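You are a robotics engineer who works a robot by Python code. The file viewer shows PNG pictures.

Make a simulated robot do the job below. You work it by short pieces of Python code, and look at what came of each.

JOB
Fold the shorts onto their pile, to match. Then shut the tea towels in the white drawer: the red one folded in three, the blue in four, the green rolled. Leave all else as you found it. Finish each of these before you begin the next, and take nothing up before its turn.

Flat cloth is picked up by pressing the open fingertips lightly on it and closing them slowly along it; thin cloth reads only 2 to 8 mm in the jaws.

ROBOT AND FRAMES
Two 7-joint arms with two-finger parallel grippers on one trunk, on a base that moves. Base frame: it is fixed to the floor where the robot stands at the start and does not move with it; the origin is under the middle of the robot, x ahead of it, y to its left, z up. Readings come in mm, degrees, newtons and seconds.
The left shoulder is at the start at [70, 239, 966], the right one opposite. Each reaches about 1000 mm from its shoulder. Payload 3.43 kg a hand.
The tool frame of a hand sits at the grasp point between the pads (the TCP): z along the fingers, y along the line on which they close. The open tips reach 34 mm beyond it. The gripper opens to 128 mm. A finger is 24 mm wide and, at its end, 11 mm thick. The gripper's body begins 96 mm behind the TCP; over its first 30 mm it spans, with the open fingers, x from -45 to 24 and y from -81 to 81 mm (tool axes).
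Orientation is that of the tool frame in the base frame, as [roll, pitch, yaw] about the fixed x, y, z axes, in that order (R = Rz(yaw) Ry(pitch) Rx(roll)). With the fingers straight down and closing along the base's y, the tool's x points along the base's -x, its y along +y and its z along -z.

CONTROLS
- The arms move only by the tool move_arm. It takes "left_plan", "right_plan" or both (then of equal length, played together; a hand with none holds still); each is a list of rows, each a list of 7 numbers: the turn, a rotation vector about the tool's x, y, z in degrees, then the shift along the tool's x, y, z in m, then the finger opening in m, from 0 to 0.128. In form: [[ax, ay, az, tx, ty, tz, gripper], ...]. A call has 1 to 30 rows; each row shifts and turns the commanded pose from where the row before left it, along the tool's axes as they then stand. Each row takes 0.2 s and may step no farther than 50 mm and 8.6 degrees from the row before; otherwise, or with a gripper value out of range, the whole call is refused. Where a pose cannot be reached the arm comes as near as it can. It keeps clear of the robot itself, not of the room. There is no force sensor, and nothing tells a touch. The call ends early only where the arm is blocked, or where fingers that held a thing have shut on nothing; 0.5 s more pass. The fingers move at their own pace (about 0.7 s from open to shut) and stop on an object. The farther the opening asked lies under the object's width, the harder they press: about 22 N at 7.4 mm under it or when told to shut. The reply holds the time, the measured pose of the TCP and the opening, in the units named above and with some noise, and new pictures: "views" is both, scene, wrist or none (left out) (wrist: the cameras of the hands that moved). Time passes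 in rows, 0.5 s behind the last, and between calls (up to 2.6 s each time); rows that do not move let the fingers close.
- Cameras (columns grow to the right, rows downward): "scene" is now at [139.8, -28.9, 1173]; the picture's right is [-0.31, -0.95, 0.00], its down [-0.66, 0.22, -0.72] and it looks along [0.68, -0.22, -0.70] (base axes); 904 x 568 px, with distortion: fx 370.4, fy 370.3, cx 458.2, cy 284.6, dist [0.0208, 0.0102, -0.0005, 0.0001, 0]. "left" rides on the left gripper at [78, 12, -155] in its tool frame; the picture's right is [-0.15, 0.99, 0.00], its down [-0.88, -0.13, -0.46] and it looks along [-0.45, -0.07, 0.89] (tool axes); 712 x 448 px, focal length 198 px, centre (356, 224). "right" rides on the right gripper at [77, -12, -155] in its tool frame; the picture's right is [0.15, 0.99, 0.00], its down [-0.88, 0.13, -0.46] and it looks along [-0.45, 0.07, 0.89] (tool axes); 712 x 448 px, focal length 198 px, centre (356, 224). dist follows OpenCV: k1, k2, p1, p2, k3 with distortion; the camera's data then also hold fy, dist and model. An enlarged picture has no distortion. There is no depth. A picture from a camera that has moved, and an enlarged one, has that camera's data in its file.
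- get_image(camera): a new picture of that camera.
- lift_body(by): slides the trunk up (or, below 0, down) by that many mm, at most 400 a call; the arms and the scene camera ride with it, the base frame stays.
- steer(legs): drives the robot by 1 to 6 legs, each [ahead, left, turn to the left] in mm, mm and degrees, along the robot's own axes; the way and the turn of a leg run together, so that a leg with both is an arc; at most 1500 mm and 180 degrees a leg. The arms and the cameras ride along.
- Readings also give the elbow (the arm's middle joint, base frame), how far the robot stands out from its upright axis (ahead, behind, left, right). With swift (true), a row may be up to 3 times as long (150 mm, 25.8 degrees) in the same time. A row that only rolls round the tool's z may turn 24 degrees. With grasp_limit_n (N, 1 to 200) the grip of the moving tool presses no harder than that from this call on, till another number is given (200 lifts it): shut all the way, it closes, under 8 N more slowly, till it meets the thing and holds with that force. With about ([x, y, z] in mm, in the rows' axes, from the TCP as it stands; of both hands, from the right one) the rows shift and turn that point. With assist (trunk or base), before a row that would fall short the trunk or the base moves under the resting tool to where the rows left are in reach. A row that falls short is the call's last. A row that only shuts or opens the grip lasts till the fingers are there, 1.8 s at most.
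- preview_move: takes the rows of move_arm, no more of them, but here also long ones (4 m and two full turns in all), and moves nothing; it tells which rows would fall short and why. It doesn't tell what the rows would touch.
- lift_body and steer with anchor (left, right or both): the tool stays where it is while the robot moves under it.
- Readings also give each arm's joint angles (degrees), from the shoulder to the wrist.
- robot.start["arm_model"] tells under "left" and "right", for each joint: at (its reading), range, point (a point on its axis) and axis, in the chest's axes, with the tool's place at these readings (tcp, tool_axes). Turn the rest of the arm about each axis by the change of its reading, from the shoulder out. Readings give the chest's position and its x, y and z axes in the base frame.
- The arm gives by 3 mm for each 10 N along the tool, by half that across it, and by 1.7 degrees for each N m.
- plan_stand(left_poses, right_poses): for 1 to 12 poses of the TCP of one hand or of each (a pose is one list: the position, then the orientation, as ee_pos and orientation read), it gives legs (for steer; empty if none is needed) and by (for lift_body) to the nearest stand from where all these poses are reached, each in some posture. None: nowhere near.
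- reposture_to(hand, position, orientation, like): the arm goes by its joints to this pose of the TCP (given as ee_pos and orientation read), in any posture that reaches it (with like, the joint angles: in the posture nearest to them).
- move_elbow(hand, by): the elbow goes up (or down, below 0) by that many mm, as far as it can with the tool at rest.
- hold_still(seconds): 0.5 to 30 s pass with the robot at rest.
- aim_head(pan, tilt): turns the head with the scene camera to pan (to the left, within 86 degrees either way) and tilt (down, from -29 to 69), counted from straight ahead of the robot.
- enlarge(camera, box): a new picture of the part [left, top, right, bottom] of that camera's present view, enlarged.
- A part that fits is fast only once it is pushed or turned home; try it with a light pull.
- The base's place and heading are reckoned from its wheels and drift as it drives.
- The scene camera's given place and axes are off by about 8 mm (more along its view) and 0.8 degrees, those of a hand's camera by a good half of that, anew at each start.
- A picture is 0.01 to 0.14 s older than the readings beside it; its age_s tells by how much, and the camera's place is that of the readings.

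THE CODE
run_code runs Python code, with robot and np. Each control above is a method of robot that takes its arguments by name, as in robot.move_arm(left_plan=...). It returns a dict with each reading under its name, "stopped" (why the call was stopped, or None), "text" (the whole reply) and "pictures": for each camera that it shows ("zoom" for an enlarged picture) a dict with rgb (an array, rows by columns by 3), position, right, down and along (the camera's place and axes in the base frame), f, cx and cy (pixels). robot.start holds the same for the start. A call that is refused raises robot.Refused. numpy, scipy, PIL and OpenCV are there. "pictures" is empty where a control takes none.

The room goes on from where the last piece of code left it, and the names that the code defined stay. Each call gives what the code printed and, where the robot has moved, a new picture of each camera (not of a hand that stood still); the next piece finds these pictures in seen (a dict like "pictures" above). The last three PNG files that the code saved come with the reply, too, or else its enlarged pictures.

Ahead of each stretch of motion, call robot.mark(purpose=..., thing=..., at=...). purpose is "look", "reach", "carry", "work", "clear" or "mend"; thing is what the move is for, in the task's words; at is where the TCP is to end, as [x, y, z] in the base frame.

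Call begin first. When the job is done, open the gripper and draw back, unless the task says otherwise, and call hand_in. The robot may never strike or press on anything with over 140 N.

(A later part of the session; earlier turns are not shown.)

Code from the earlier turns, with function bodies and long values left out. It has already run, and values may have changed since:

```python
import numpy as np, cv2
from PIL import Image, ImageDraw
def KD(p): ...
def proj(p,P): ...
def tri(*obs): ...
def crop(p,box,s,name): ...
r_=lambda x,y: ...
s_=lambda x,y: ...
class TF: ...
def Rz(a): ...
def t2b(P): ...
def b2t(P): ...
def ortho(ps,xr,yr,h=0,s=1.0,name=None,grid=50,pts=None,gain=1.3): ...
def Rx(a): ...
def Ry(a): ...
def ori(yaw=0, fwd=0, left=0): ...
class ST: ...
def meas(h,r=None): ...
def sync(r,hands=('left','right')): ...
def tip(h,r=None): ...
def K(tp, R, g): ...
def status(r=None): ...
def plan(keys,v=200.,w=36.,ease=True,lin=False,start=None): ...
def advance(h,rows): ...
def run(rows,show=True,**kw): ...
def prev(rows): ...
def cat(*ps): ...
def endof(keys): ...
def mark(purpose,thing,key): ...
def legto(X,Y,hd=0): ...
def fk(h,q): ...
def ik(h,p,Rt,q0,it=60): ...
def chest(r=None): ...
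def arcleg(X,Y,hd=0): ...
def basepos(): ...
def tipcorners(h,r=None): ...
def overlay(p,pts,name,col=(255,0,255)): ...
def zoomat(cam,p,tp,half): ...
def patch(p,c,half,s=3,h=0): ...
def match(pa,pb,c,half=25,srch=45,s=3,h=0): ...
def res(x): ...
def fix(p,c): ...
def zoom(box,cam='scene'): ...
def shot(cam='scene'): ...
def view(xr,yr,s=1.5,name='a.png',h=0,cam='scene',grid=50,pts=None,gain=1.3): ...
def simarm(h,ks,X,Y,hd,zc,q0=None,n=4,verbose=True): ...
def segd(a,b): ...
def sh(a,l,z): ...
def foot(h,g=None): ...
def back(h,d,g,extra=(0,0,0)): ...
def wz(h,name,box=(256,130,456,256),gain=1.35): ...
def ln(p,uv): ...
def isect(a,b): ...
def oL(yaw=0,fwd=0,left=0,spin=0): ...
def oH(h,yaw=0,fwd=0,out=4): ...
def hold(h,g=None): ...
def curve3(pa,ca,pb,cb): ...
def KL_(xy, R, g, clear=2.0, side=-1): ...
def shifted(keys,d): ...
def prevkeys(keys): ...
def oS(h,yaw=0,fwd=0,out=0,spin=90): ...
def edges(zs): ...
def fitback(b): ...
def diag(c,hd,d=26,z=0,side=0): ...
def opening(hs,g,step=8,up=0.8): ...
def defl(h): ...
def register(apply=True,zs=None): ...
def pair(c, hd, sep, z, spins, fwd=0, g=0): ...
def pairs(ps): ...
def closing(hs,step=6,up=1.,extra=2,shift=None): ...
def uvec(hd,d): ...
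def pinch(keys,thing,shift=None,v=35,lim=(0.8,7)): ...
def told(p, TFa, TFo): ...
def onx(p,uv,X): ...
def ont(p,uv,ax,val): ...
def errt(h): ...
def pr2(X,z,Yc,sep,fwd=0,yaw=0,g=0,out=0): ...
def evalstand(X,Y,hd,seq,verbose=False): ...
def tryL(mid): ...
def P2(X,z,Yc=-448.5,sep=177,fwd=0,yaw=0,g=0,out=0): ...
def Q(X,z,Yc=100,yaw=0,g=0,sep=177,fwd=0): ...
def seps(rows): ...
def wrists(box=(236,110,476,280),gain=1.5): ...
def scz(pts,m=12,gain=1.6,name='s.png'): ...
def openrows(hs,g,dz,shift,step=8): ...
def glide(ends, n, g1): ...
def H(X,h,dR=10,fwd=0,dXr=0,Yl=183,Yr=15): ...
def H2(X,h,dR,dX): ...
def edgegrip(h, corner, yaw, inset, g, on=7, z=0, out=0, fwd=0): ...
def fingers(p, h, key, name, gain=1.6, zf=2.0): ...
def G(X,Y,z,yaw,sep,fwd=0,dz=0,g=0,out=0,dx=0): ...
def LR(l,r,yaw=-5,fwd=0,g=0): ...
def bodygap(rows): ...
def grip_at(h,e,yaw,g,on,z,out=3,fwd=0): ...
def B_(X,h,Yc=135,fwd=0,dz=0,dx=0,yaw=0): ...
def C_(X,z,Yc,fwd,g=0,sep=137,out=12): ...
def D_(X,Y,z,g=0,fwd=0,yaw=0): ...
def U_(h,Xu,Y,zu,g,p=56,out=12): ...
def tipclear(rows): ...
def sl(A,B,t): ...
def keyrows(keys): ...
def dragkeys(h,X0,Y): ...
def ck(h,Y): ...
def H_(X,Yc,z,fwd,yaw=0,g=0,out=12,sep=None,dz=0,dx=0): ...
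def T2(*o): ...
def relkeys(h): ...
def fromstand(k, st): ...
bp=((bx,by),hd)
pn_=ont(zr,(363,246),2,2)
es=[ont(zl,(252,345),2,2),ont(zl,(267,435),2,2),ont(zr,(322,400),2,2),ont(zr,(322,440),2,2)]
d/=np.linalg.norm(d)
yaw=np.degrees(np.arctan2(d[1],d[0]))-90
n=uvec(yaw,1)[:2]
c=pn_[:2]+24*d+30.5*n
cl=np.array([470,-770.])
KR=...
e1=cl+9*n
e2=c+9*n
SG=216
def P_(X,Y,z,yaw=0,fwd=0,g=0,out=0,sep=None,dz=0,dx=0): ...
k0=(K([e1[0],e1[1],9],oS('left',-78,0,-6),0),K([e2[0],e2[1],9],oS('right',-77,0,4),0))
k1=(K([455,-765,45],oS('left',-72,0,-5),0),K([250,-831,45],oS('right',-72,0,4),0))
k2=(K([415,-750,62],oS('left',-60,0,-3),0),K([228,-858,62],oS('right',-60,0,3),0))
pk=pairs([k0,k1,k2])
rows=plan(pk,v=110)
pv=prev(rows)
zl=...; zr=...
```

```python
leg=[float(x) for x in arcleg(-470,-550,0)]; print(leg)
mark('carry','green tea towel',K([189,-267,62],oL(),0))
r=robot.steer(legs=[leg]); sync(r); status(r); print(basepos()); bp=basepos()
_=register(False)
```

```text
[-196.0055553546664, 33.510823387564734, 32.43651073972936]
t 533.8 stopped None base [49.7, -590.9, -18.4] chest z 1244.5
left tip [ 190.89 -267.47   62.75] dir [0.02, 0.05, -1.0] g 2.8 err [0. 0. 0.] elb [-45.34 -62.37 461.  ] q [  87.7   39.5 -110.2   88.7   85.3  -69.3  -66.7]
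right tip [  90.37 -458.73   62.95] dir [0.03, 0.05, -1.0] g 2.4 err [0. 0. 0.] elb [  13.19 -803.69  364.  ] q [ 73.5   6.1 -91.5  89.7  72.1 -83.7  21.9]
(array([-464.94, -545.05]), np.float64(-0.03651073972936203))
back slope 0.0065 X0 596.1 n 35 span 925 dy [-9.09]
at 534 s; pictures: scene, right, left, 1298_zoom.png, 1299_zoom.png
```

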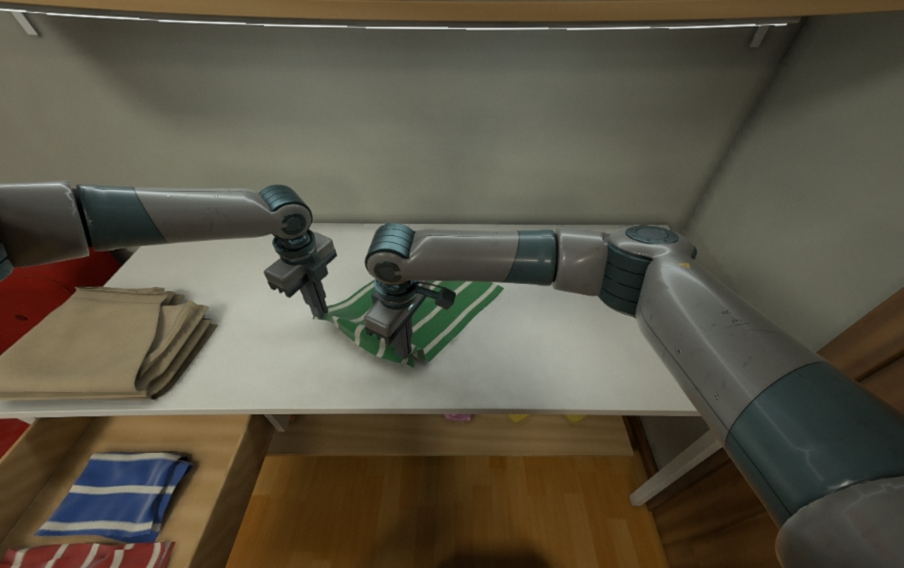

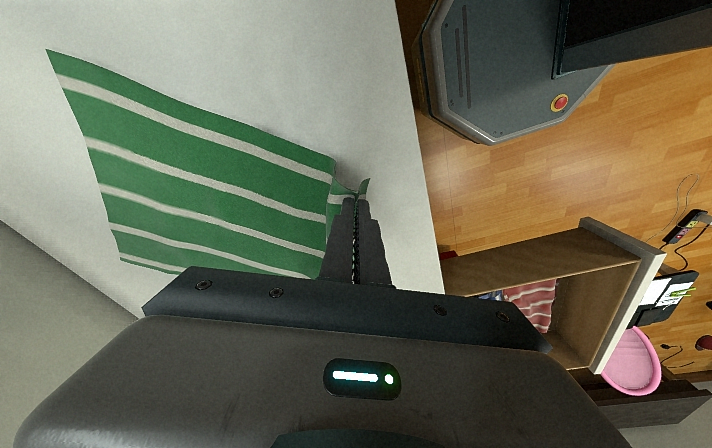

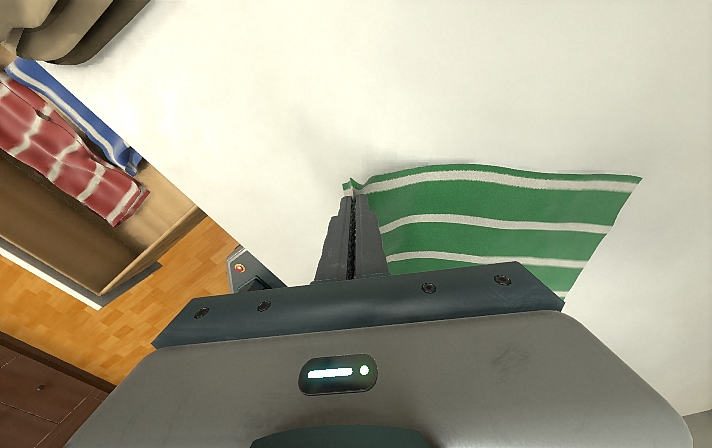

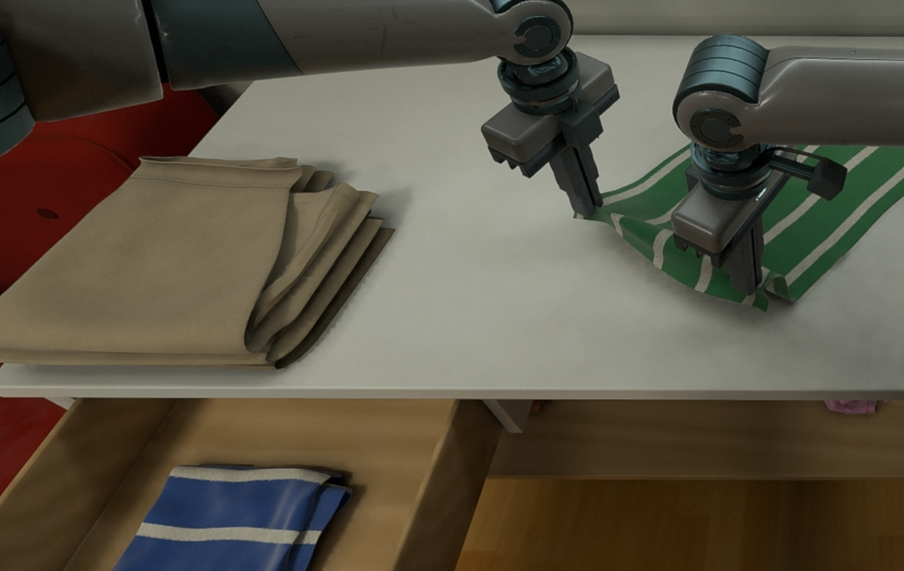

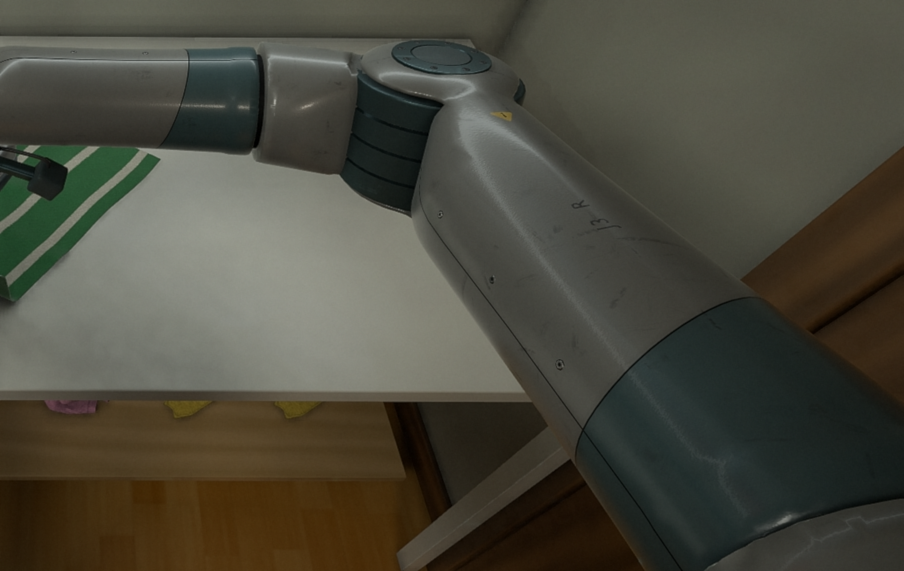

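```python
YG=-500
ks=[P_(85,-420,190,-14,0,out=2),P_(10,-485,330,-2,0,out=2),P_(-30,YG,378,0,0,out=2)]
pk=pairs(ks); rows=plan(pk,v=170); pv=prev(rows); print(bodygap(rows),seps(rows))
lay=pairs([P_(-25,YG,310,0,4,out=2),P_(140,YG,200,0,15,out=2),P_(300,YG,100,0,28,out=2),P_(405,YG,50,0,35,out=2),P_(360,YG,14,0,48,out=2)])
for h in('left','right'): simarm(h,pk[h]+lay[h],*bp[0],bp[1],1246)
if 'every row' in pv['text']:
    mark('carry','green tea towel',pk['left'][-1]); r=run(rows)
    zl,zr=wrists((236,70,516,250),gain=1.6)
```

```text
13 rows: every row is in reach
93.0 (np.float64(215.8), np.float64(216.3))
left tip [ 111. -315.  190.] err 0 q [  98.   44. -106.  107.   94.  -77.  -42.] elb [-70. -30. 524.] wr [ 113. -306.  460.]
left tip [  14. -377.  330.] err 0 q [112.  42. -99. 123. 107. -85. -13.] elb [-80. -43. 610.] wr [  14. -368.  600.]
left tip [ -30. -392.  378.] err 0 q [117.  41. -95. 127. 115. -86.  -5.] elb [-90. -50. 645.] wr [ -30. -383.  648.]
left tip [ -25. -392.  310.] err 0 q [ 112.   41. -100.  133.  102.  -81.    0.] elb [-78. -48. 613.] wr [ -44. -383.  579.]
left tip [ 140. -392.  200.] err 0 q [  99.   37. -107.  114.   77.  -72.  -10.] elb [-40. -72. 537.] wr [  70. -383.  461.]
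left tip [ 300. -392.  100.] err 0 q [  87.   29. -110.   89.   60.  -56.  -17.] elb [  -9. -125.  460.] wr [ 173. -383.  338.]
left tip [ 405. -392.   50.] err 0 q [  80.   20. -109.   63.   58.  -43.  -26.] elb [   8. -191.  408.] wr [ 250. -383.  271.]
left tip [ 360. -392.   14.] err 0 q [  72.   26. -109.   79.   21.  -47.    4.] elb [ -20. -148.  359.] wr [ 159. -383.  195.]
right tip [  59. -525.  190.] err 0 q [ 83.  16. -86. 105.  84. -92.  13.] elb [  19. -870.  441.] wr [  57. -534.  460.]
right tip [   6. -593.  330.] err 0 q [  94.   24.  -76.  118.  100. -100.    7.] elb [   3. -932.  526.] wr [   6. -602.  600.]
right tip [ -30. -608.  378.] err 0 q [  98.   26.  -72.  122.  108. -102.   10.] elb [  -6. -943.  559.] wr [ -30. -617.  648.]
right tip [ -25. -608.  310.] err 0 q [ 93.  27. -77. 128.  97. -98.  12.] elb [  -3. -947.  518.] wr [ -44. -617.  579.]
right tip [ 140. -608.  200.] err 0 q [ 83.  27. -86. 110.  70. -89.  -8.] elb [  -4. -947.  445.] wr [  70. -617.  461.]
right tip [ 300. -608.  100.] err 0 q [ 75.  21. -91.  84.  51. -70. -20.] elb [   1. -904.  387.] wr [ 173. -617.  338.]
right tip [ 405. -608.   50.] err 0 q [ 72.  11. -91.  57.  48. -54. -30.] elb [   6. -836.  356.] wr [ 250. -617.  271.]
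right tip [ 360. -608.   14.] err 0 q [ 64.  17. -95.  74.  19. -55.  -6.] elb [ -21. -880.  308.] wr [ 159. -617.  195.]
t 537.6 stopped None base [49.7, -591.0, -18.4] chest z 1243.4
left tip [ -28.83 -392.93  377.42] dir [0.0, -0.03, -1.0] g 2.8 err [ 0.82 -1.25 -0.58] elb [-93.39 -50.93 647.  ] q [118.7  41.6 -95.4 127.8 115.3 -86.   -4.9]
right tip [ -29.22 -609.26  377.42] dir [-0.0, 0.03, -1.0] g 2.4 err [ 0.41 -1.4  -0.58] elb [ -10.39 -948.49  577.  ] q [102.   25.7 -75.3 122.3 109.6 -98.7   9.6]
at 539 s; pictures: scene, right, left, w.png, z.png
```

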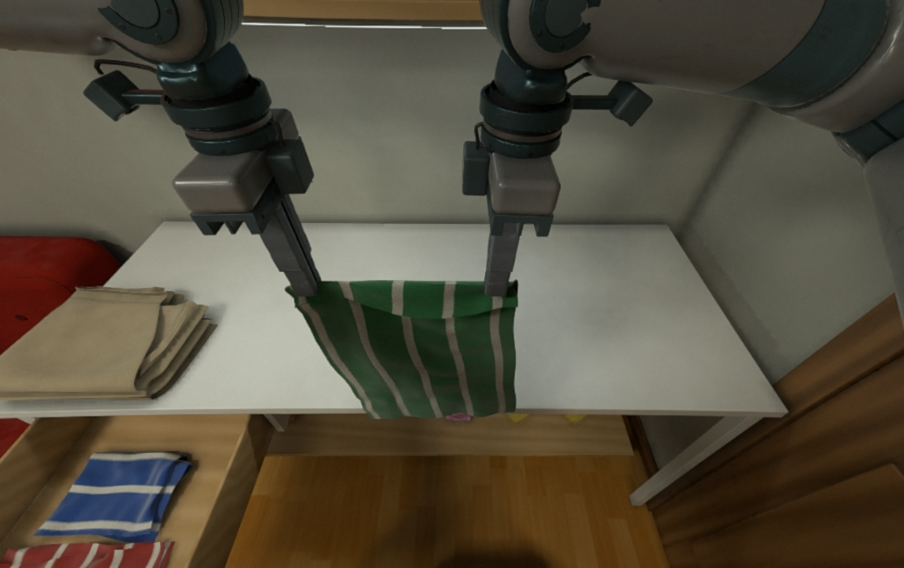

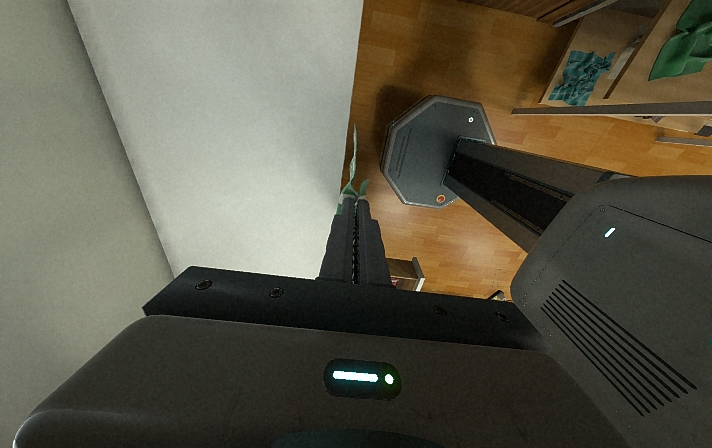

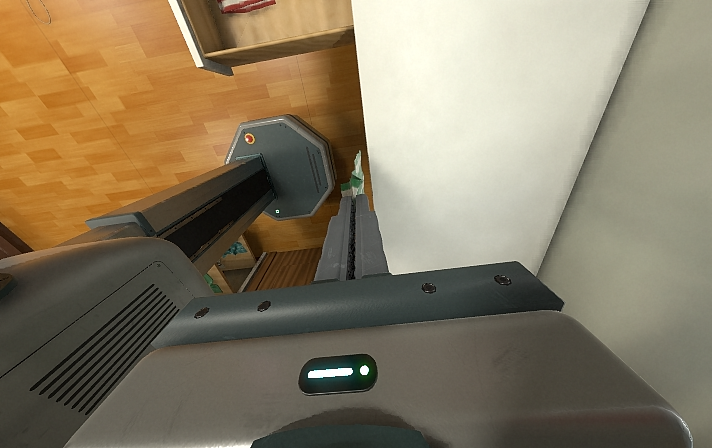

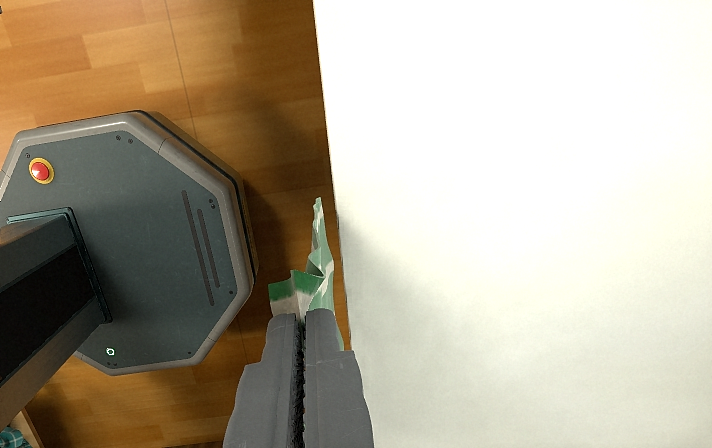

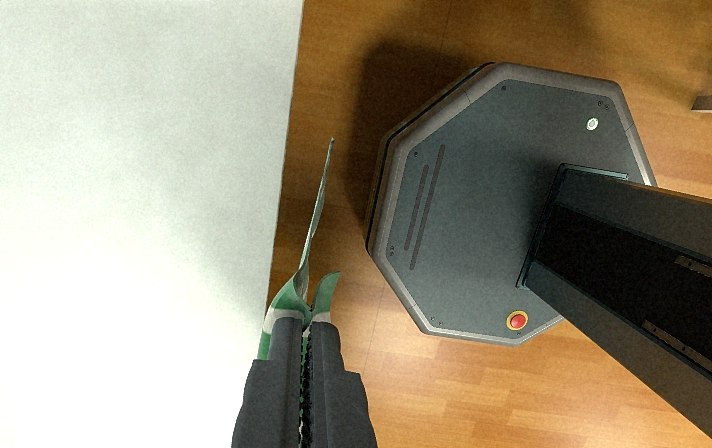

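```python
lay=pairs([P_(-22,YG,315,0,3,out=2),P_(130,YG,205,0,13,out=2),P_(290,YG,100,0,24,out=2),P_(395,YG,48,0,30,out=2)])
rows=plan(lay,v=160); pv=prev(rows); print(len(rows['left']))
if 'every row' in pv['text']:
    mark('carry','green tea towel',lay['left'][-1]); r=run(rows)
    zl,zr=wrists((266,130,466,256),gain=1.8); view((-30,470),(-680,-320),s=1.8,name='a.png',h=2,gain=1.6)
```

```text
19 rows: every row is in reach
19
t 545.7 stopped None base [49.6, -591.0, -18.4] chest z 1244.2
left tip [ 396.18 -393.12   47.97] dir [0.5, -0.04, -0.87] g 2.8 err [ 0.78 -1.41 -0.03] elb [   9.84 -190.51  414.  ] q [  81.3   20.6 -108.2   63.6   65.4  -46.6  -31.5]
right tip [ 395.72 -609.85   47.67] dir [0.5, 0.04, -0.87] g 2.4 err [ 0.08 -2.06 -0.33] elb [  12.2  -838.79  371.  ] q [ 74.5  10.8 -93.7  57.   55.8 -55.9 -32.4]
at 546 s; pictures: scene, right, left, w.png, z.png, a.png
```

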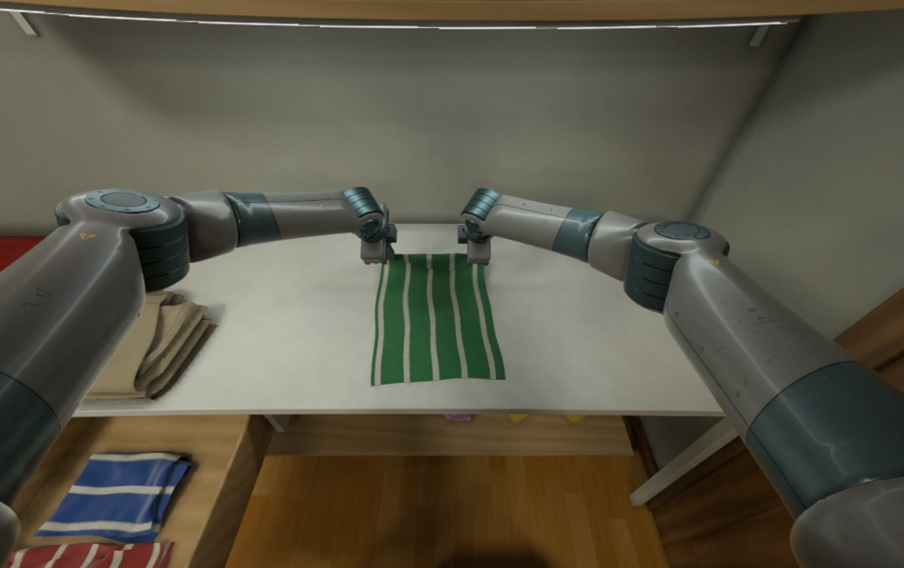

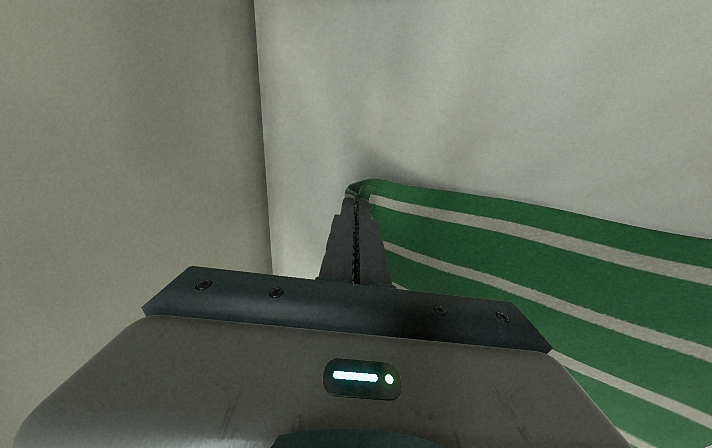

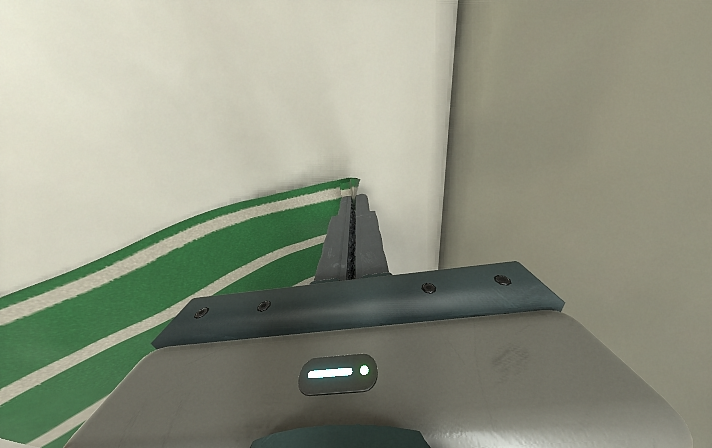

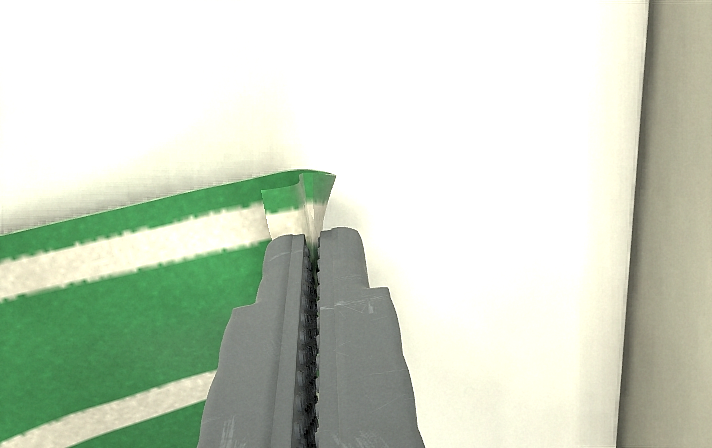

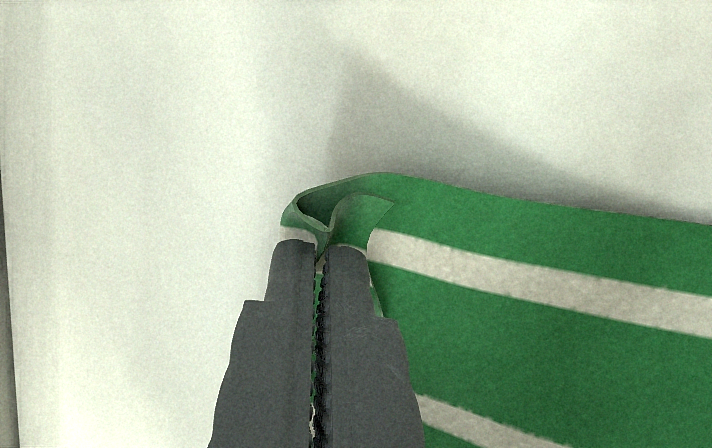

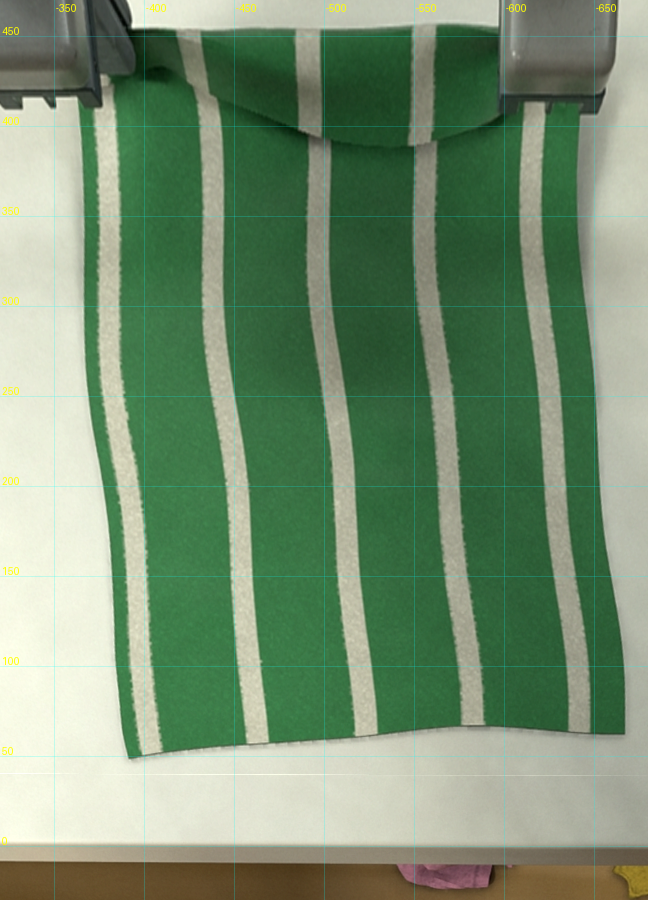

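```python
ks=pairs([P_(387,YG,43,1.5,39,out=2),P_(368,YG-1,34,3,50,out=2)])
rows=plan(ks,v=60); mark('work','green tea towel',ks['left'][-1]); r=run(rows)
zl,zr=wrists((286,140,436,235),gain=1.6); zs=scz([[300,-350,0],[300,-660,0],[400,-660,50],[400,-350,50]],m=4,gain=1.9)
```

```text
t 548.2 stopped None base [49.7, -591.0, -18.4] chest z 1244.7
left tip [ 363.8  -393.12   33.7 ] dir [0.77, 0.0, -0.64] g 2.8 err [ 1.37 -0.37 -0.34] elb [ -16.98 -147.79  368.  ] q [  74.1   26.6 -108.6   82.9   18.6  -52.5    7.6]
right tip [ 374.68 -608.67   34.05] dir [0.76, 0.08, -0.64] g 2.4 err [ 1.03 -0.2   0.06] elb [ -14.12 -892.83  326.  ] q [ 67.9  18.1 -97.3  75.7  18.7 -52.3  -5.2]
at 548 s; pictures: scene, right, left, w.png, z.png, s.png
```

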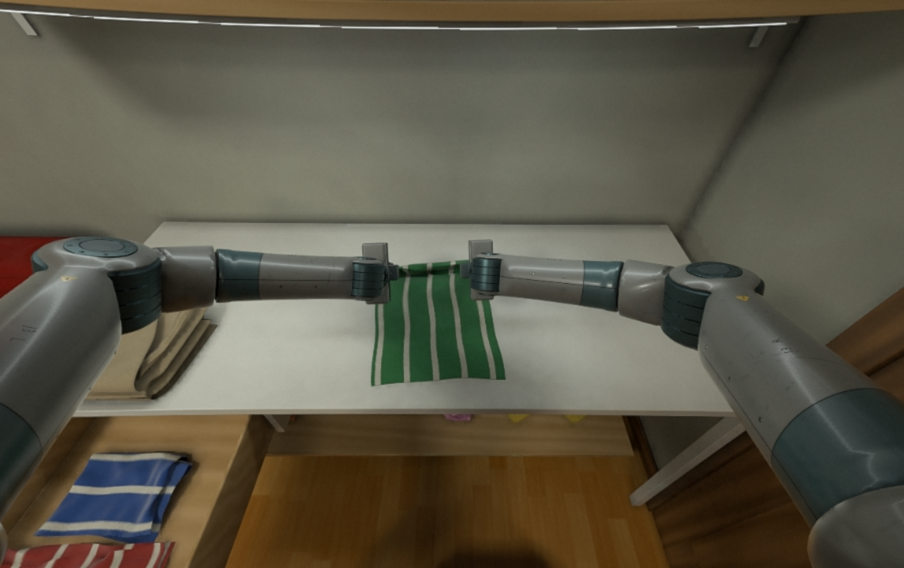

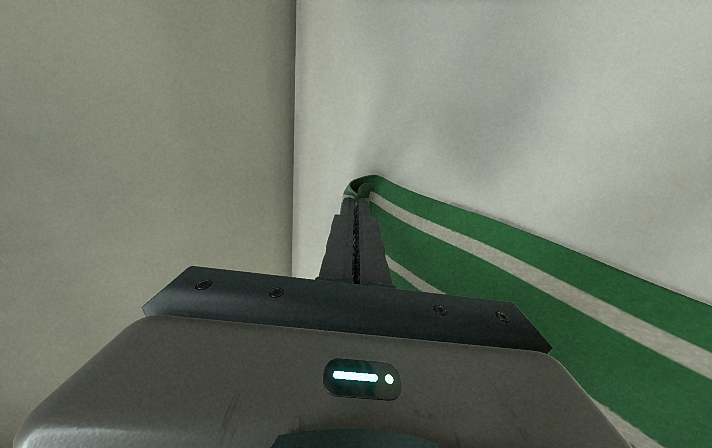

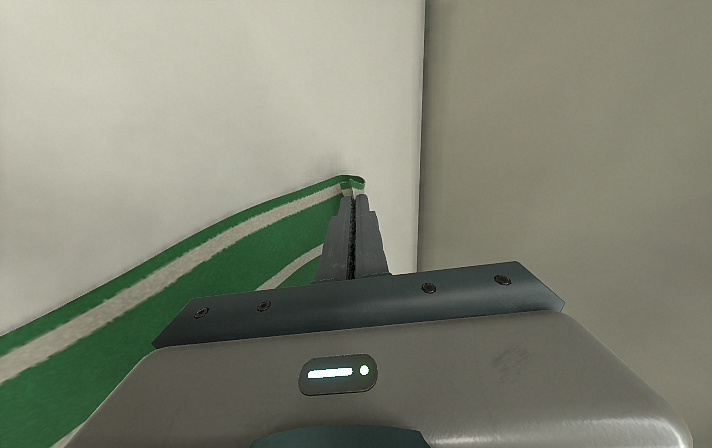

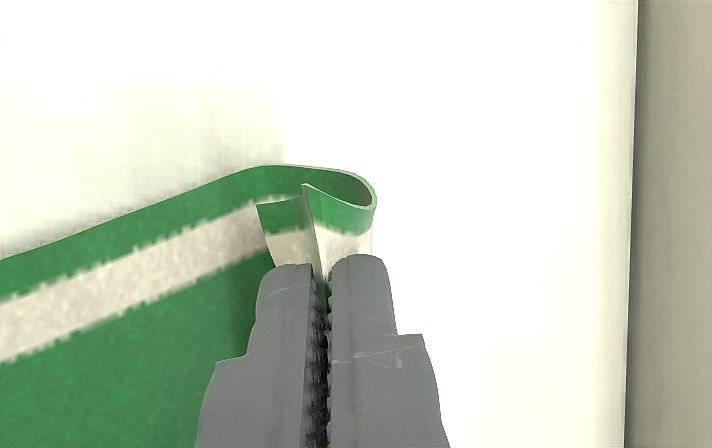

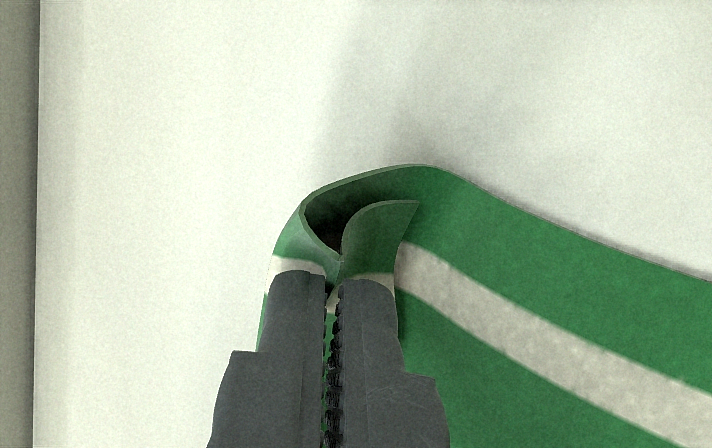

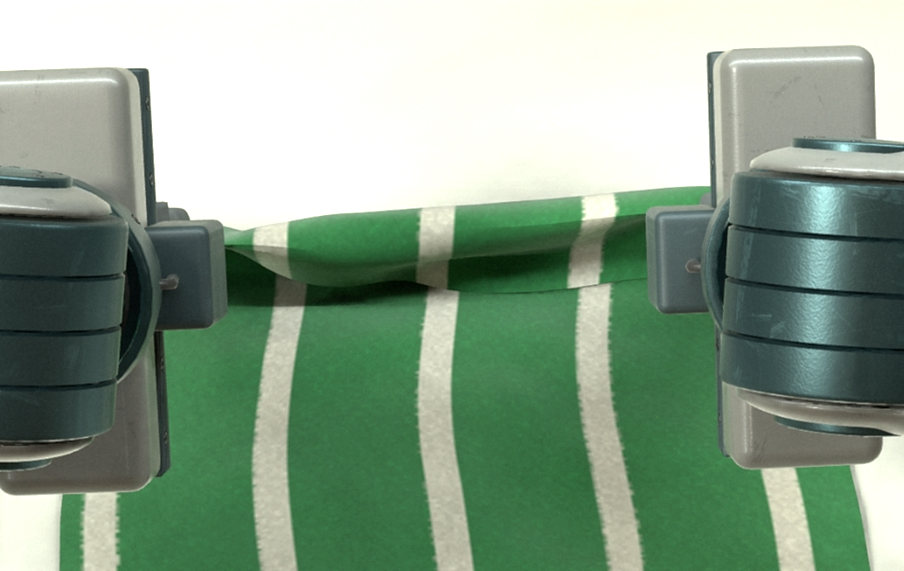

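```python
ks=pairs([P_(358,YG-2,25,3,56,out=2),P_(350,YG-2,18,3,58,out=2),P_(338,YG-3,15,3,58,out=2)])
rows=plan(ks,v=40); r=run(rows)
zl,zr=wrists((286,140,436,235),gain=1.6); zs=scz([[300,-350,0],[300,-660,0],[400,-660,50],[400,-350,50]],m=4,gain=1.9)
```

```text
t 550.5 stopped None base [49.7, -591.0, -18.4] chest z 1244.8
left tip [ 333.02 -395.66   14.54] dir [0.85, 0.01, -0.53] g 2.8 err [ 0.46 -0.66 -0.51] elb [ -35.   -137.97  329.  ] q [  67.8   28.  -108.3   87.7    1.   -59.    17.3]
right tip [ 344.76 -610.53   15.09] dir [0.84, 0.08, -0.53] g 2.4 err [ 1.21 -0.09  0.19] elb [ -38.49 -908.29  286.  ] q [ 61.3  20.2 -96.4  81.2   0.7 -56.    4.1]
at 551 s; pictures: scene, right, left, w.png, z.png, s.png
```

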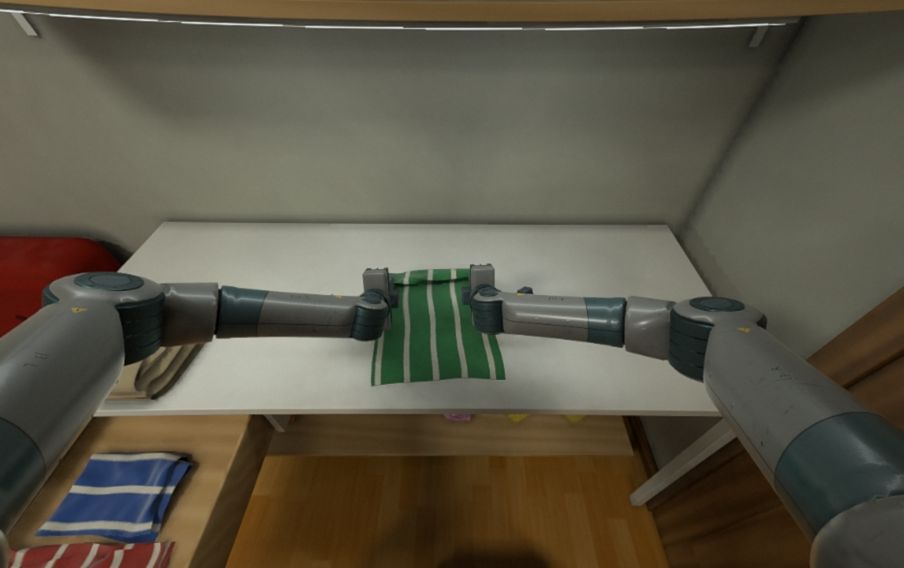

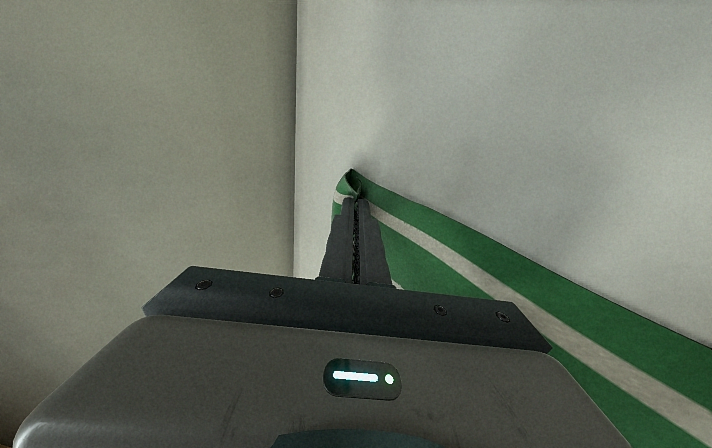

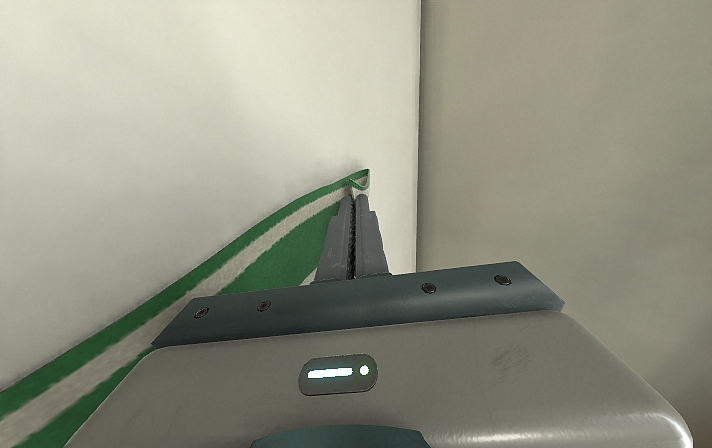

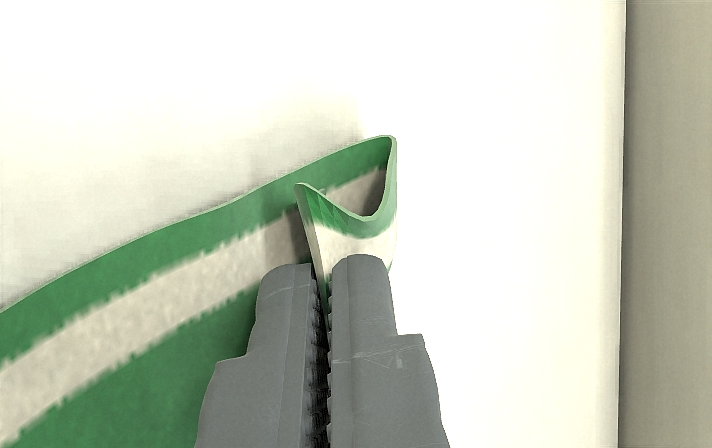

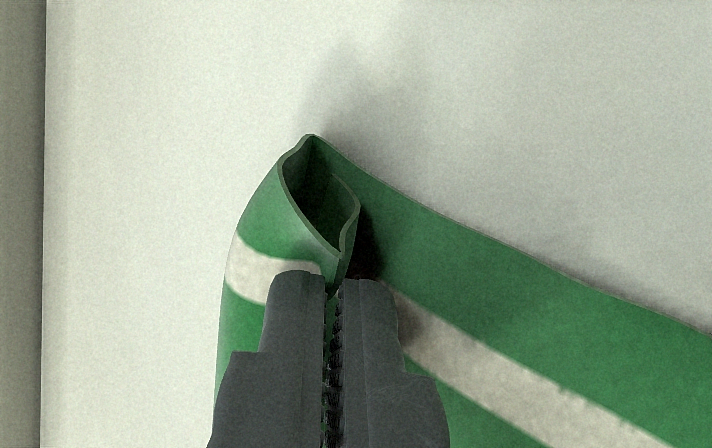

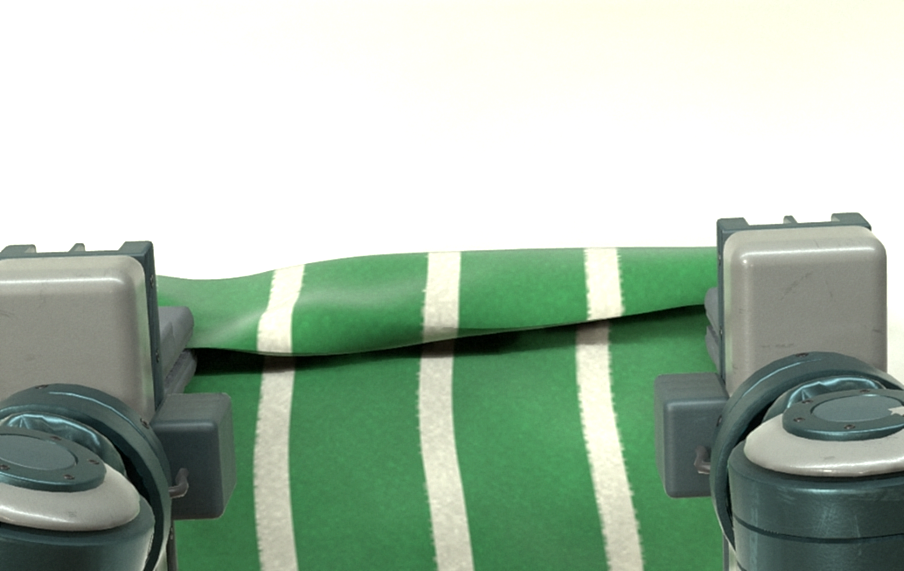

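```python
def relk(h,steps):
    p,R=ST.cmd[h]; t=b2t(p+34*R[:,2]); Rt=Rz(-TF.ang)@R; c=Rt[:,1]*np.sign(Rt[2,1]); out=[]
    for g,dx,dz in steps:
        cen=t+[dx,0,dz]+c*g/2; out.append((t2b(cen)-34*R[:,2],R,g))
    return out
steps=[(13,0,0),(13,-3,0),(13,-8,0),(13,-14,0),(13,-20,1),(13,-25,5),(13,-27,14),(13,-25,26)]
kk={h:relk(h,steps) for h in('left','right')}
mark('clear','green tea towel',kk['left'][-1]); r=run(keyrows(kk))
zl,zr=wrists((286,130,436,225),gain=1.6); zs=scz([[290,-350,0],[290,-660,0],[400,-660,40],[400,-350,40]],m=4,gain=1.9)
```

```text
t 552.7 stopped None base [49.7, -591.0, -18.4] chest z 1244.3
left tip [ 311.58 -394.66   45.79] dir [0.85, 0.01, -0.53] g 12.9 err [ 0.86  0.07 -0.72] elb [ -36.87 -119.62  347.  ] q [  70.2   30.7 -108.4   95.8    2.7  -63.9   16.3]
right tip [ 322.41 -610.41   45.94] dir [0.84, 0.08, -0.53] g 13.3 err [ 0.42  0.14 -0.52] elb [ -37.56 -926.95  299.  ] q [ 63.2  22.8 -96.6  89.7   2.2 -61.8   3.5]
at 553 s; pictures: scene, right, left, w.png, z.png, s.png
```

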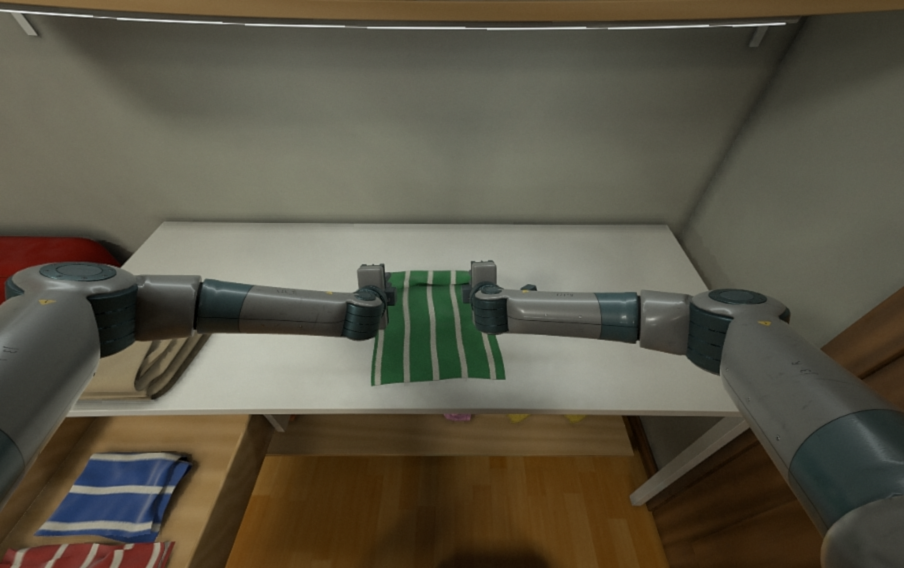

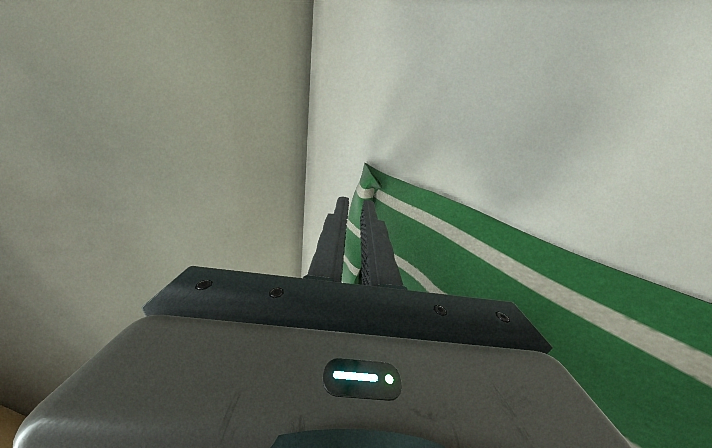

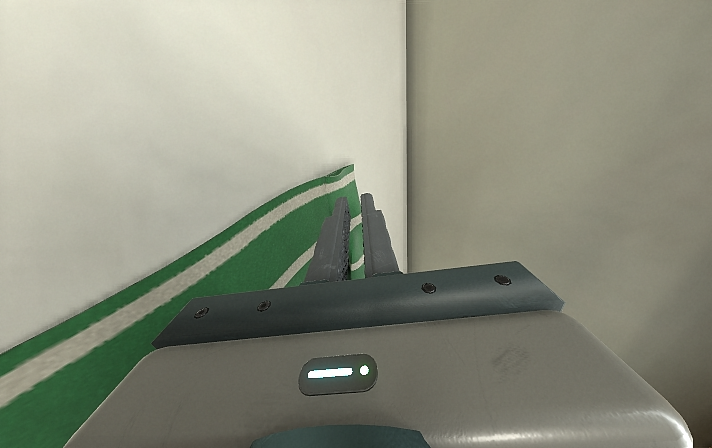

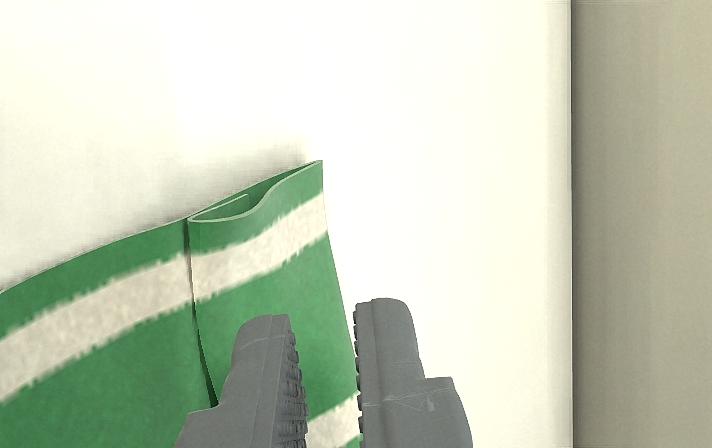

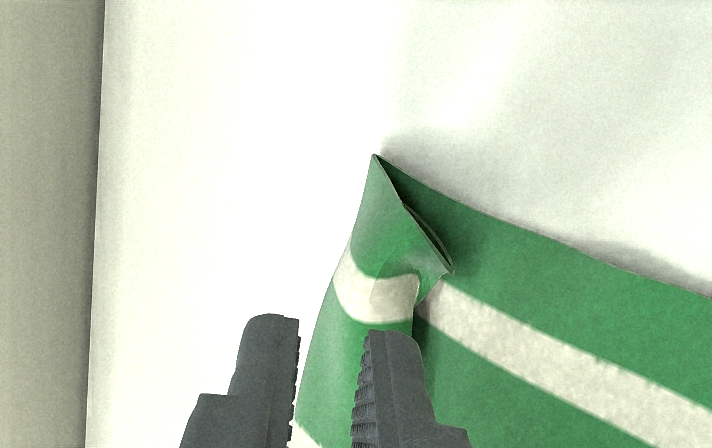

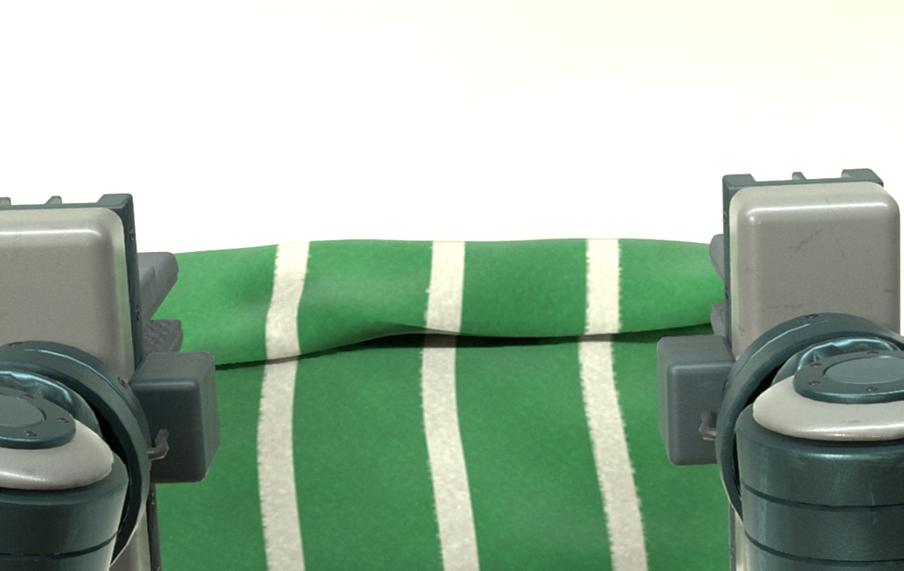

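```python
print('L far',ont(zl,(321,160),2,3).round(),'front',ont(zl,(188,220),2,6).round(),'hem',ont(zl,(248,195),2,4).round())
print('R far',ont(zr,(375,155),2,3).round(),'front',ont(zr,(452,270),2,8).round())
print('stripe2 far/top',ont(zs,(293,242),2,10).round(),'front',ont(zs,(281,359),2,7).round())
print('stripe3',ont(zs,(448,241),2,12).round(),ont(zs,(443,333),2,12).round(),ont(zs,(440,348),2,2).round())
print('stripe4',ont(zs,(603,239),2,14).round(),ont(zs,(604,332),2,9).round(),ont(zs,(596,342),2,2).round())
print('R top sil',[ont(zr,uv,1,y).round().tolist() for uv,y in(((335,275),-612),((300,425),-553))])
print('L top sil',[ont(zl,uv,1,y).round().tolist() for uv,y in(((324,210),-385),((355,400),-440))])
print(b2t(zl['position']).round(),b2t(zr['position']).round(),b2t(zs['position']).round())
```

```text
L far [ 383. -368.    3.] front [ 321. -369.    6.] hem [ 347. -369.    4.]
R far [ 376. -641.    3.] front [ 330. -628.    8.]
stripe2 far/top [ 378. -438.   10.] front [ 319. -439.    7.]
stripe3 [ 377. -498.   12.] [ 328. -498.   12.] [ 329. -497.    2.]
stripe4 [ 376. -558.   14.] [ 331. -558.    9.] [ 333. -555.    2.]
R top sil [[365.0, -612.0, 16.0], [383.0, -553.0, 6.0]]
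L top sil [[392.0, -385.0, -4.0], [377.0, -440.0, 9.0]]
[ 158. -321.  156.] [ 173. -702.  153.] [-324. -562.  695.]
at 553 s; pictures: none, as the robot has not moved
```

```python
def E_(Xe,he,Yc,p=50,sep=132,yaw=0,out=7,dz=0,dx=0,g=0):
    return G(Xe+11*np.cos(np.radians(p)),Yc,he+11*np.sin(np.radians(p)),yaw,sep,p,dz=dz,g=g,out=out,dx=dx)
ks=pairs([E_(385,36,-505,52,150,1),E_(418,20,-505,50),E_(412,7.5,-505,50,dz=1.5)])
ks2=pairs([E_(380,7.5,-505,50,dz=1.5),E_(335,9,-506,50,dz=1.5)])
r1=plan(ks,v=120); r2=plan(ks2,v=45,start=endof(ks))
rows=cat(r1,r2); print(bodygap(rows),len(rows['left'])); pv=prev(rows)
if 'every row' in pv['text'] and bodygap(rows)>25:
    mark('work','green tea towel',ks2['left'][-1]); r=run(rows)
    zl,zr=wrists((276,100,476,226),gain=1.6); zs=scz([[260,-350,0],[260,-660,0],[400,-660,40],[400,-350,40]],m=4,gain=1.9)
```

```text
41.0 17
17 rows: every row is in reach
t 556.5 stopped None base [49.7, -591.0, -18.4] chest z 1244.9
left tip [ 342.88 -440.76   16.75] dir [0.76, -0.12, -0.64] g 0.0 err [ 0.52 -0.93 -0.72] elb [ -19.52 -152.85  353.  ] q [  71.9   25.9 -108.6   84.4   14.3  -47.7    8.7]
right tip [ 343.19 -571.59   18.39] dir [0.76, 0.12, -0.64] g 0.0 err [ 1.11  0.01 -0.62] elb [ -21.06 -884.6   305.  ] q [ 64.7  16.9 -96.3  79.   14.3 -54.1  -0.9]
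at 557 s; pictures: scene, right, left, w.png, z.png, s.png
```

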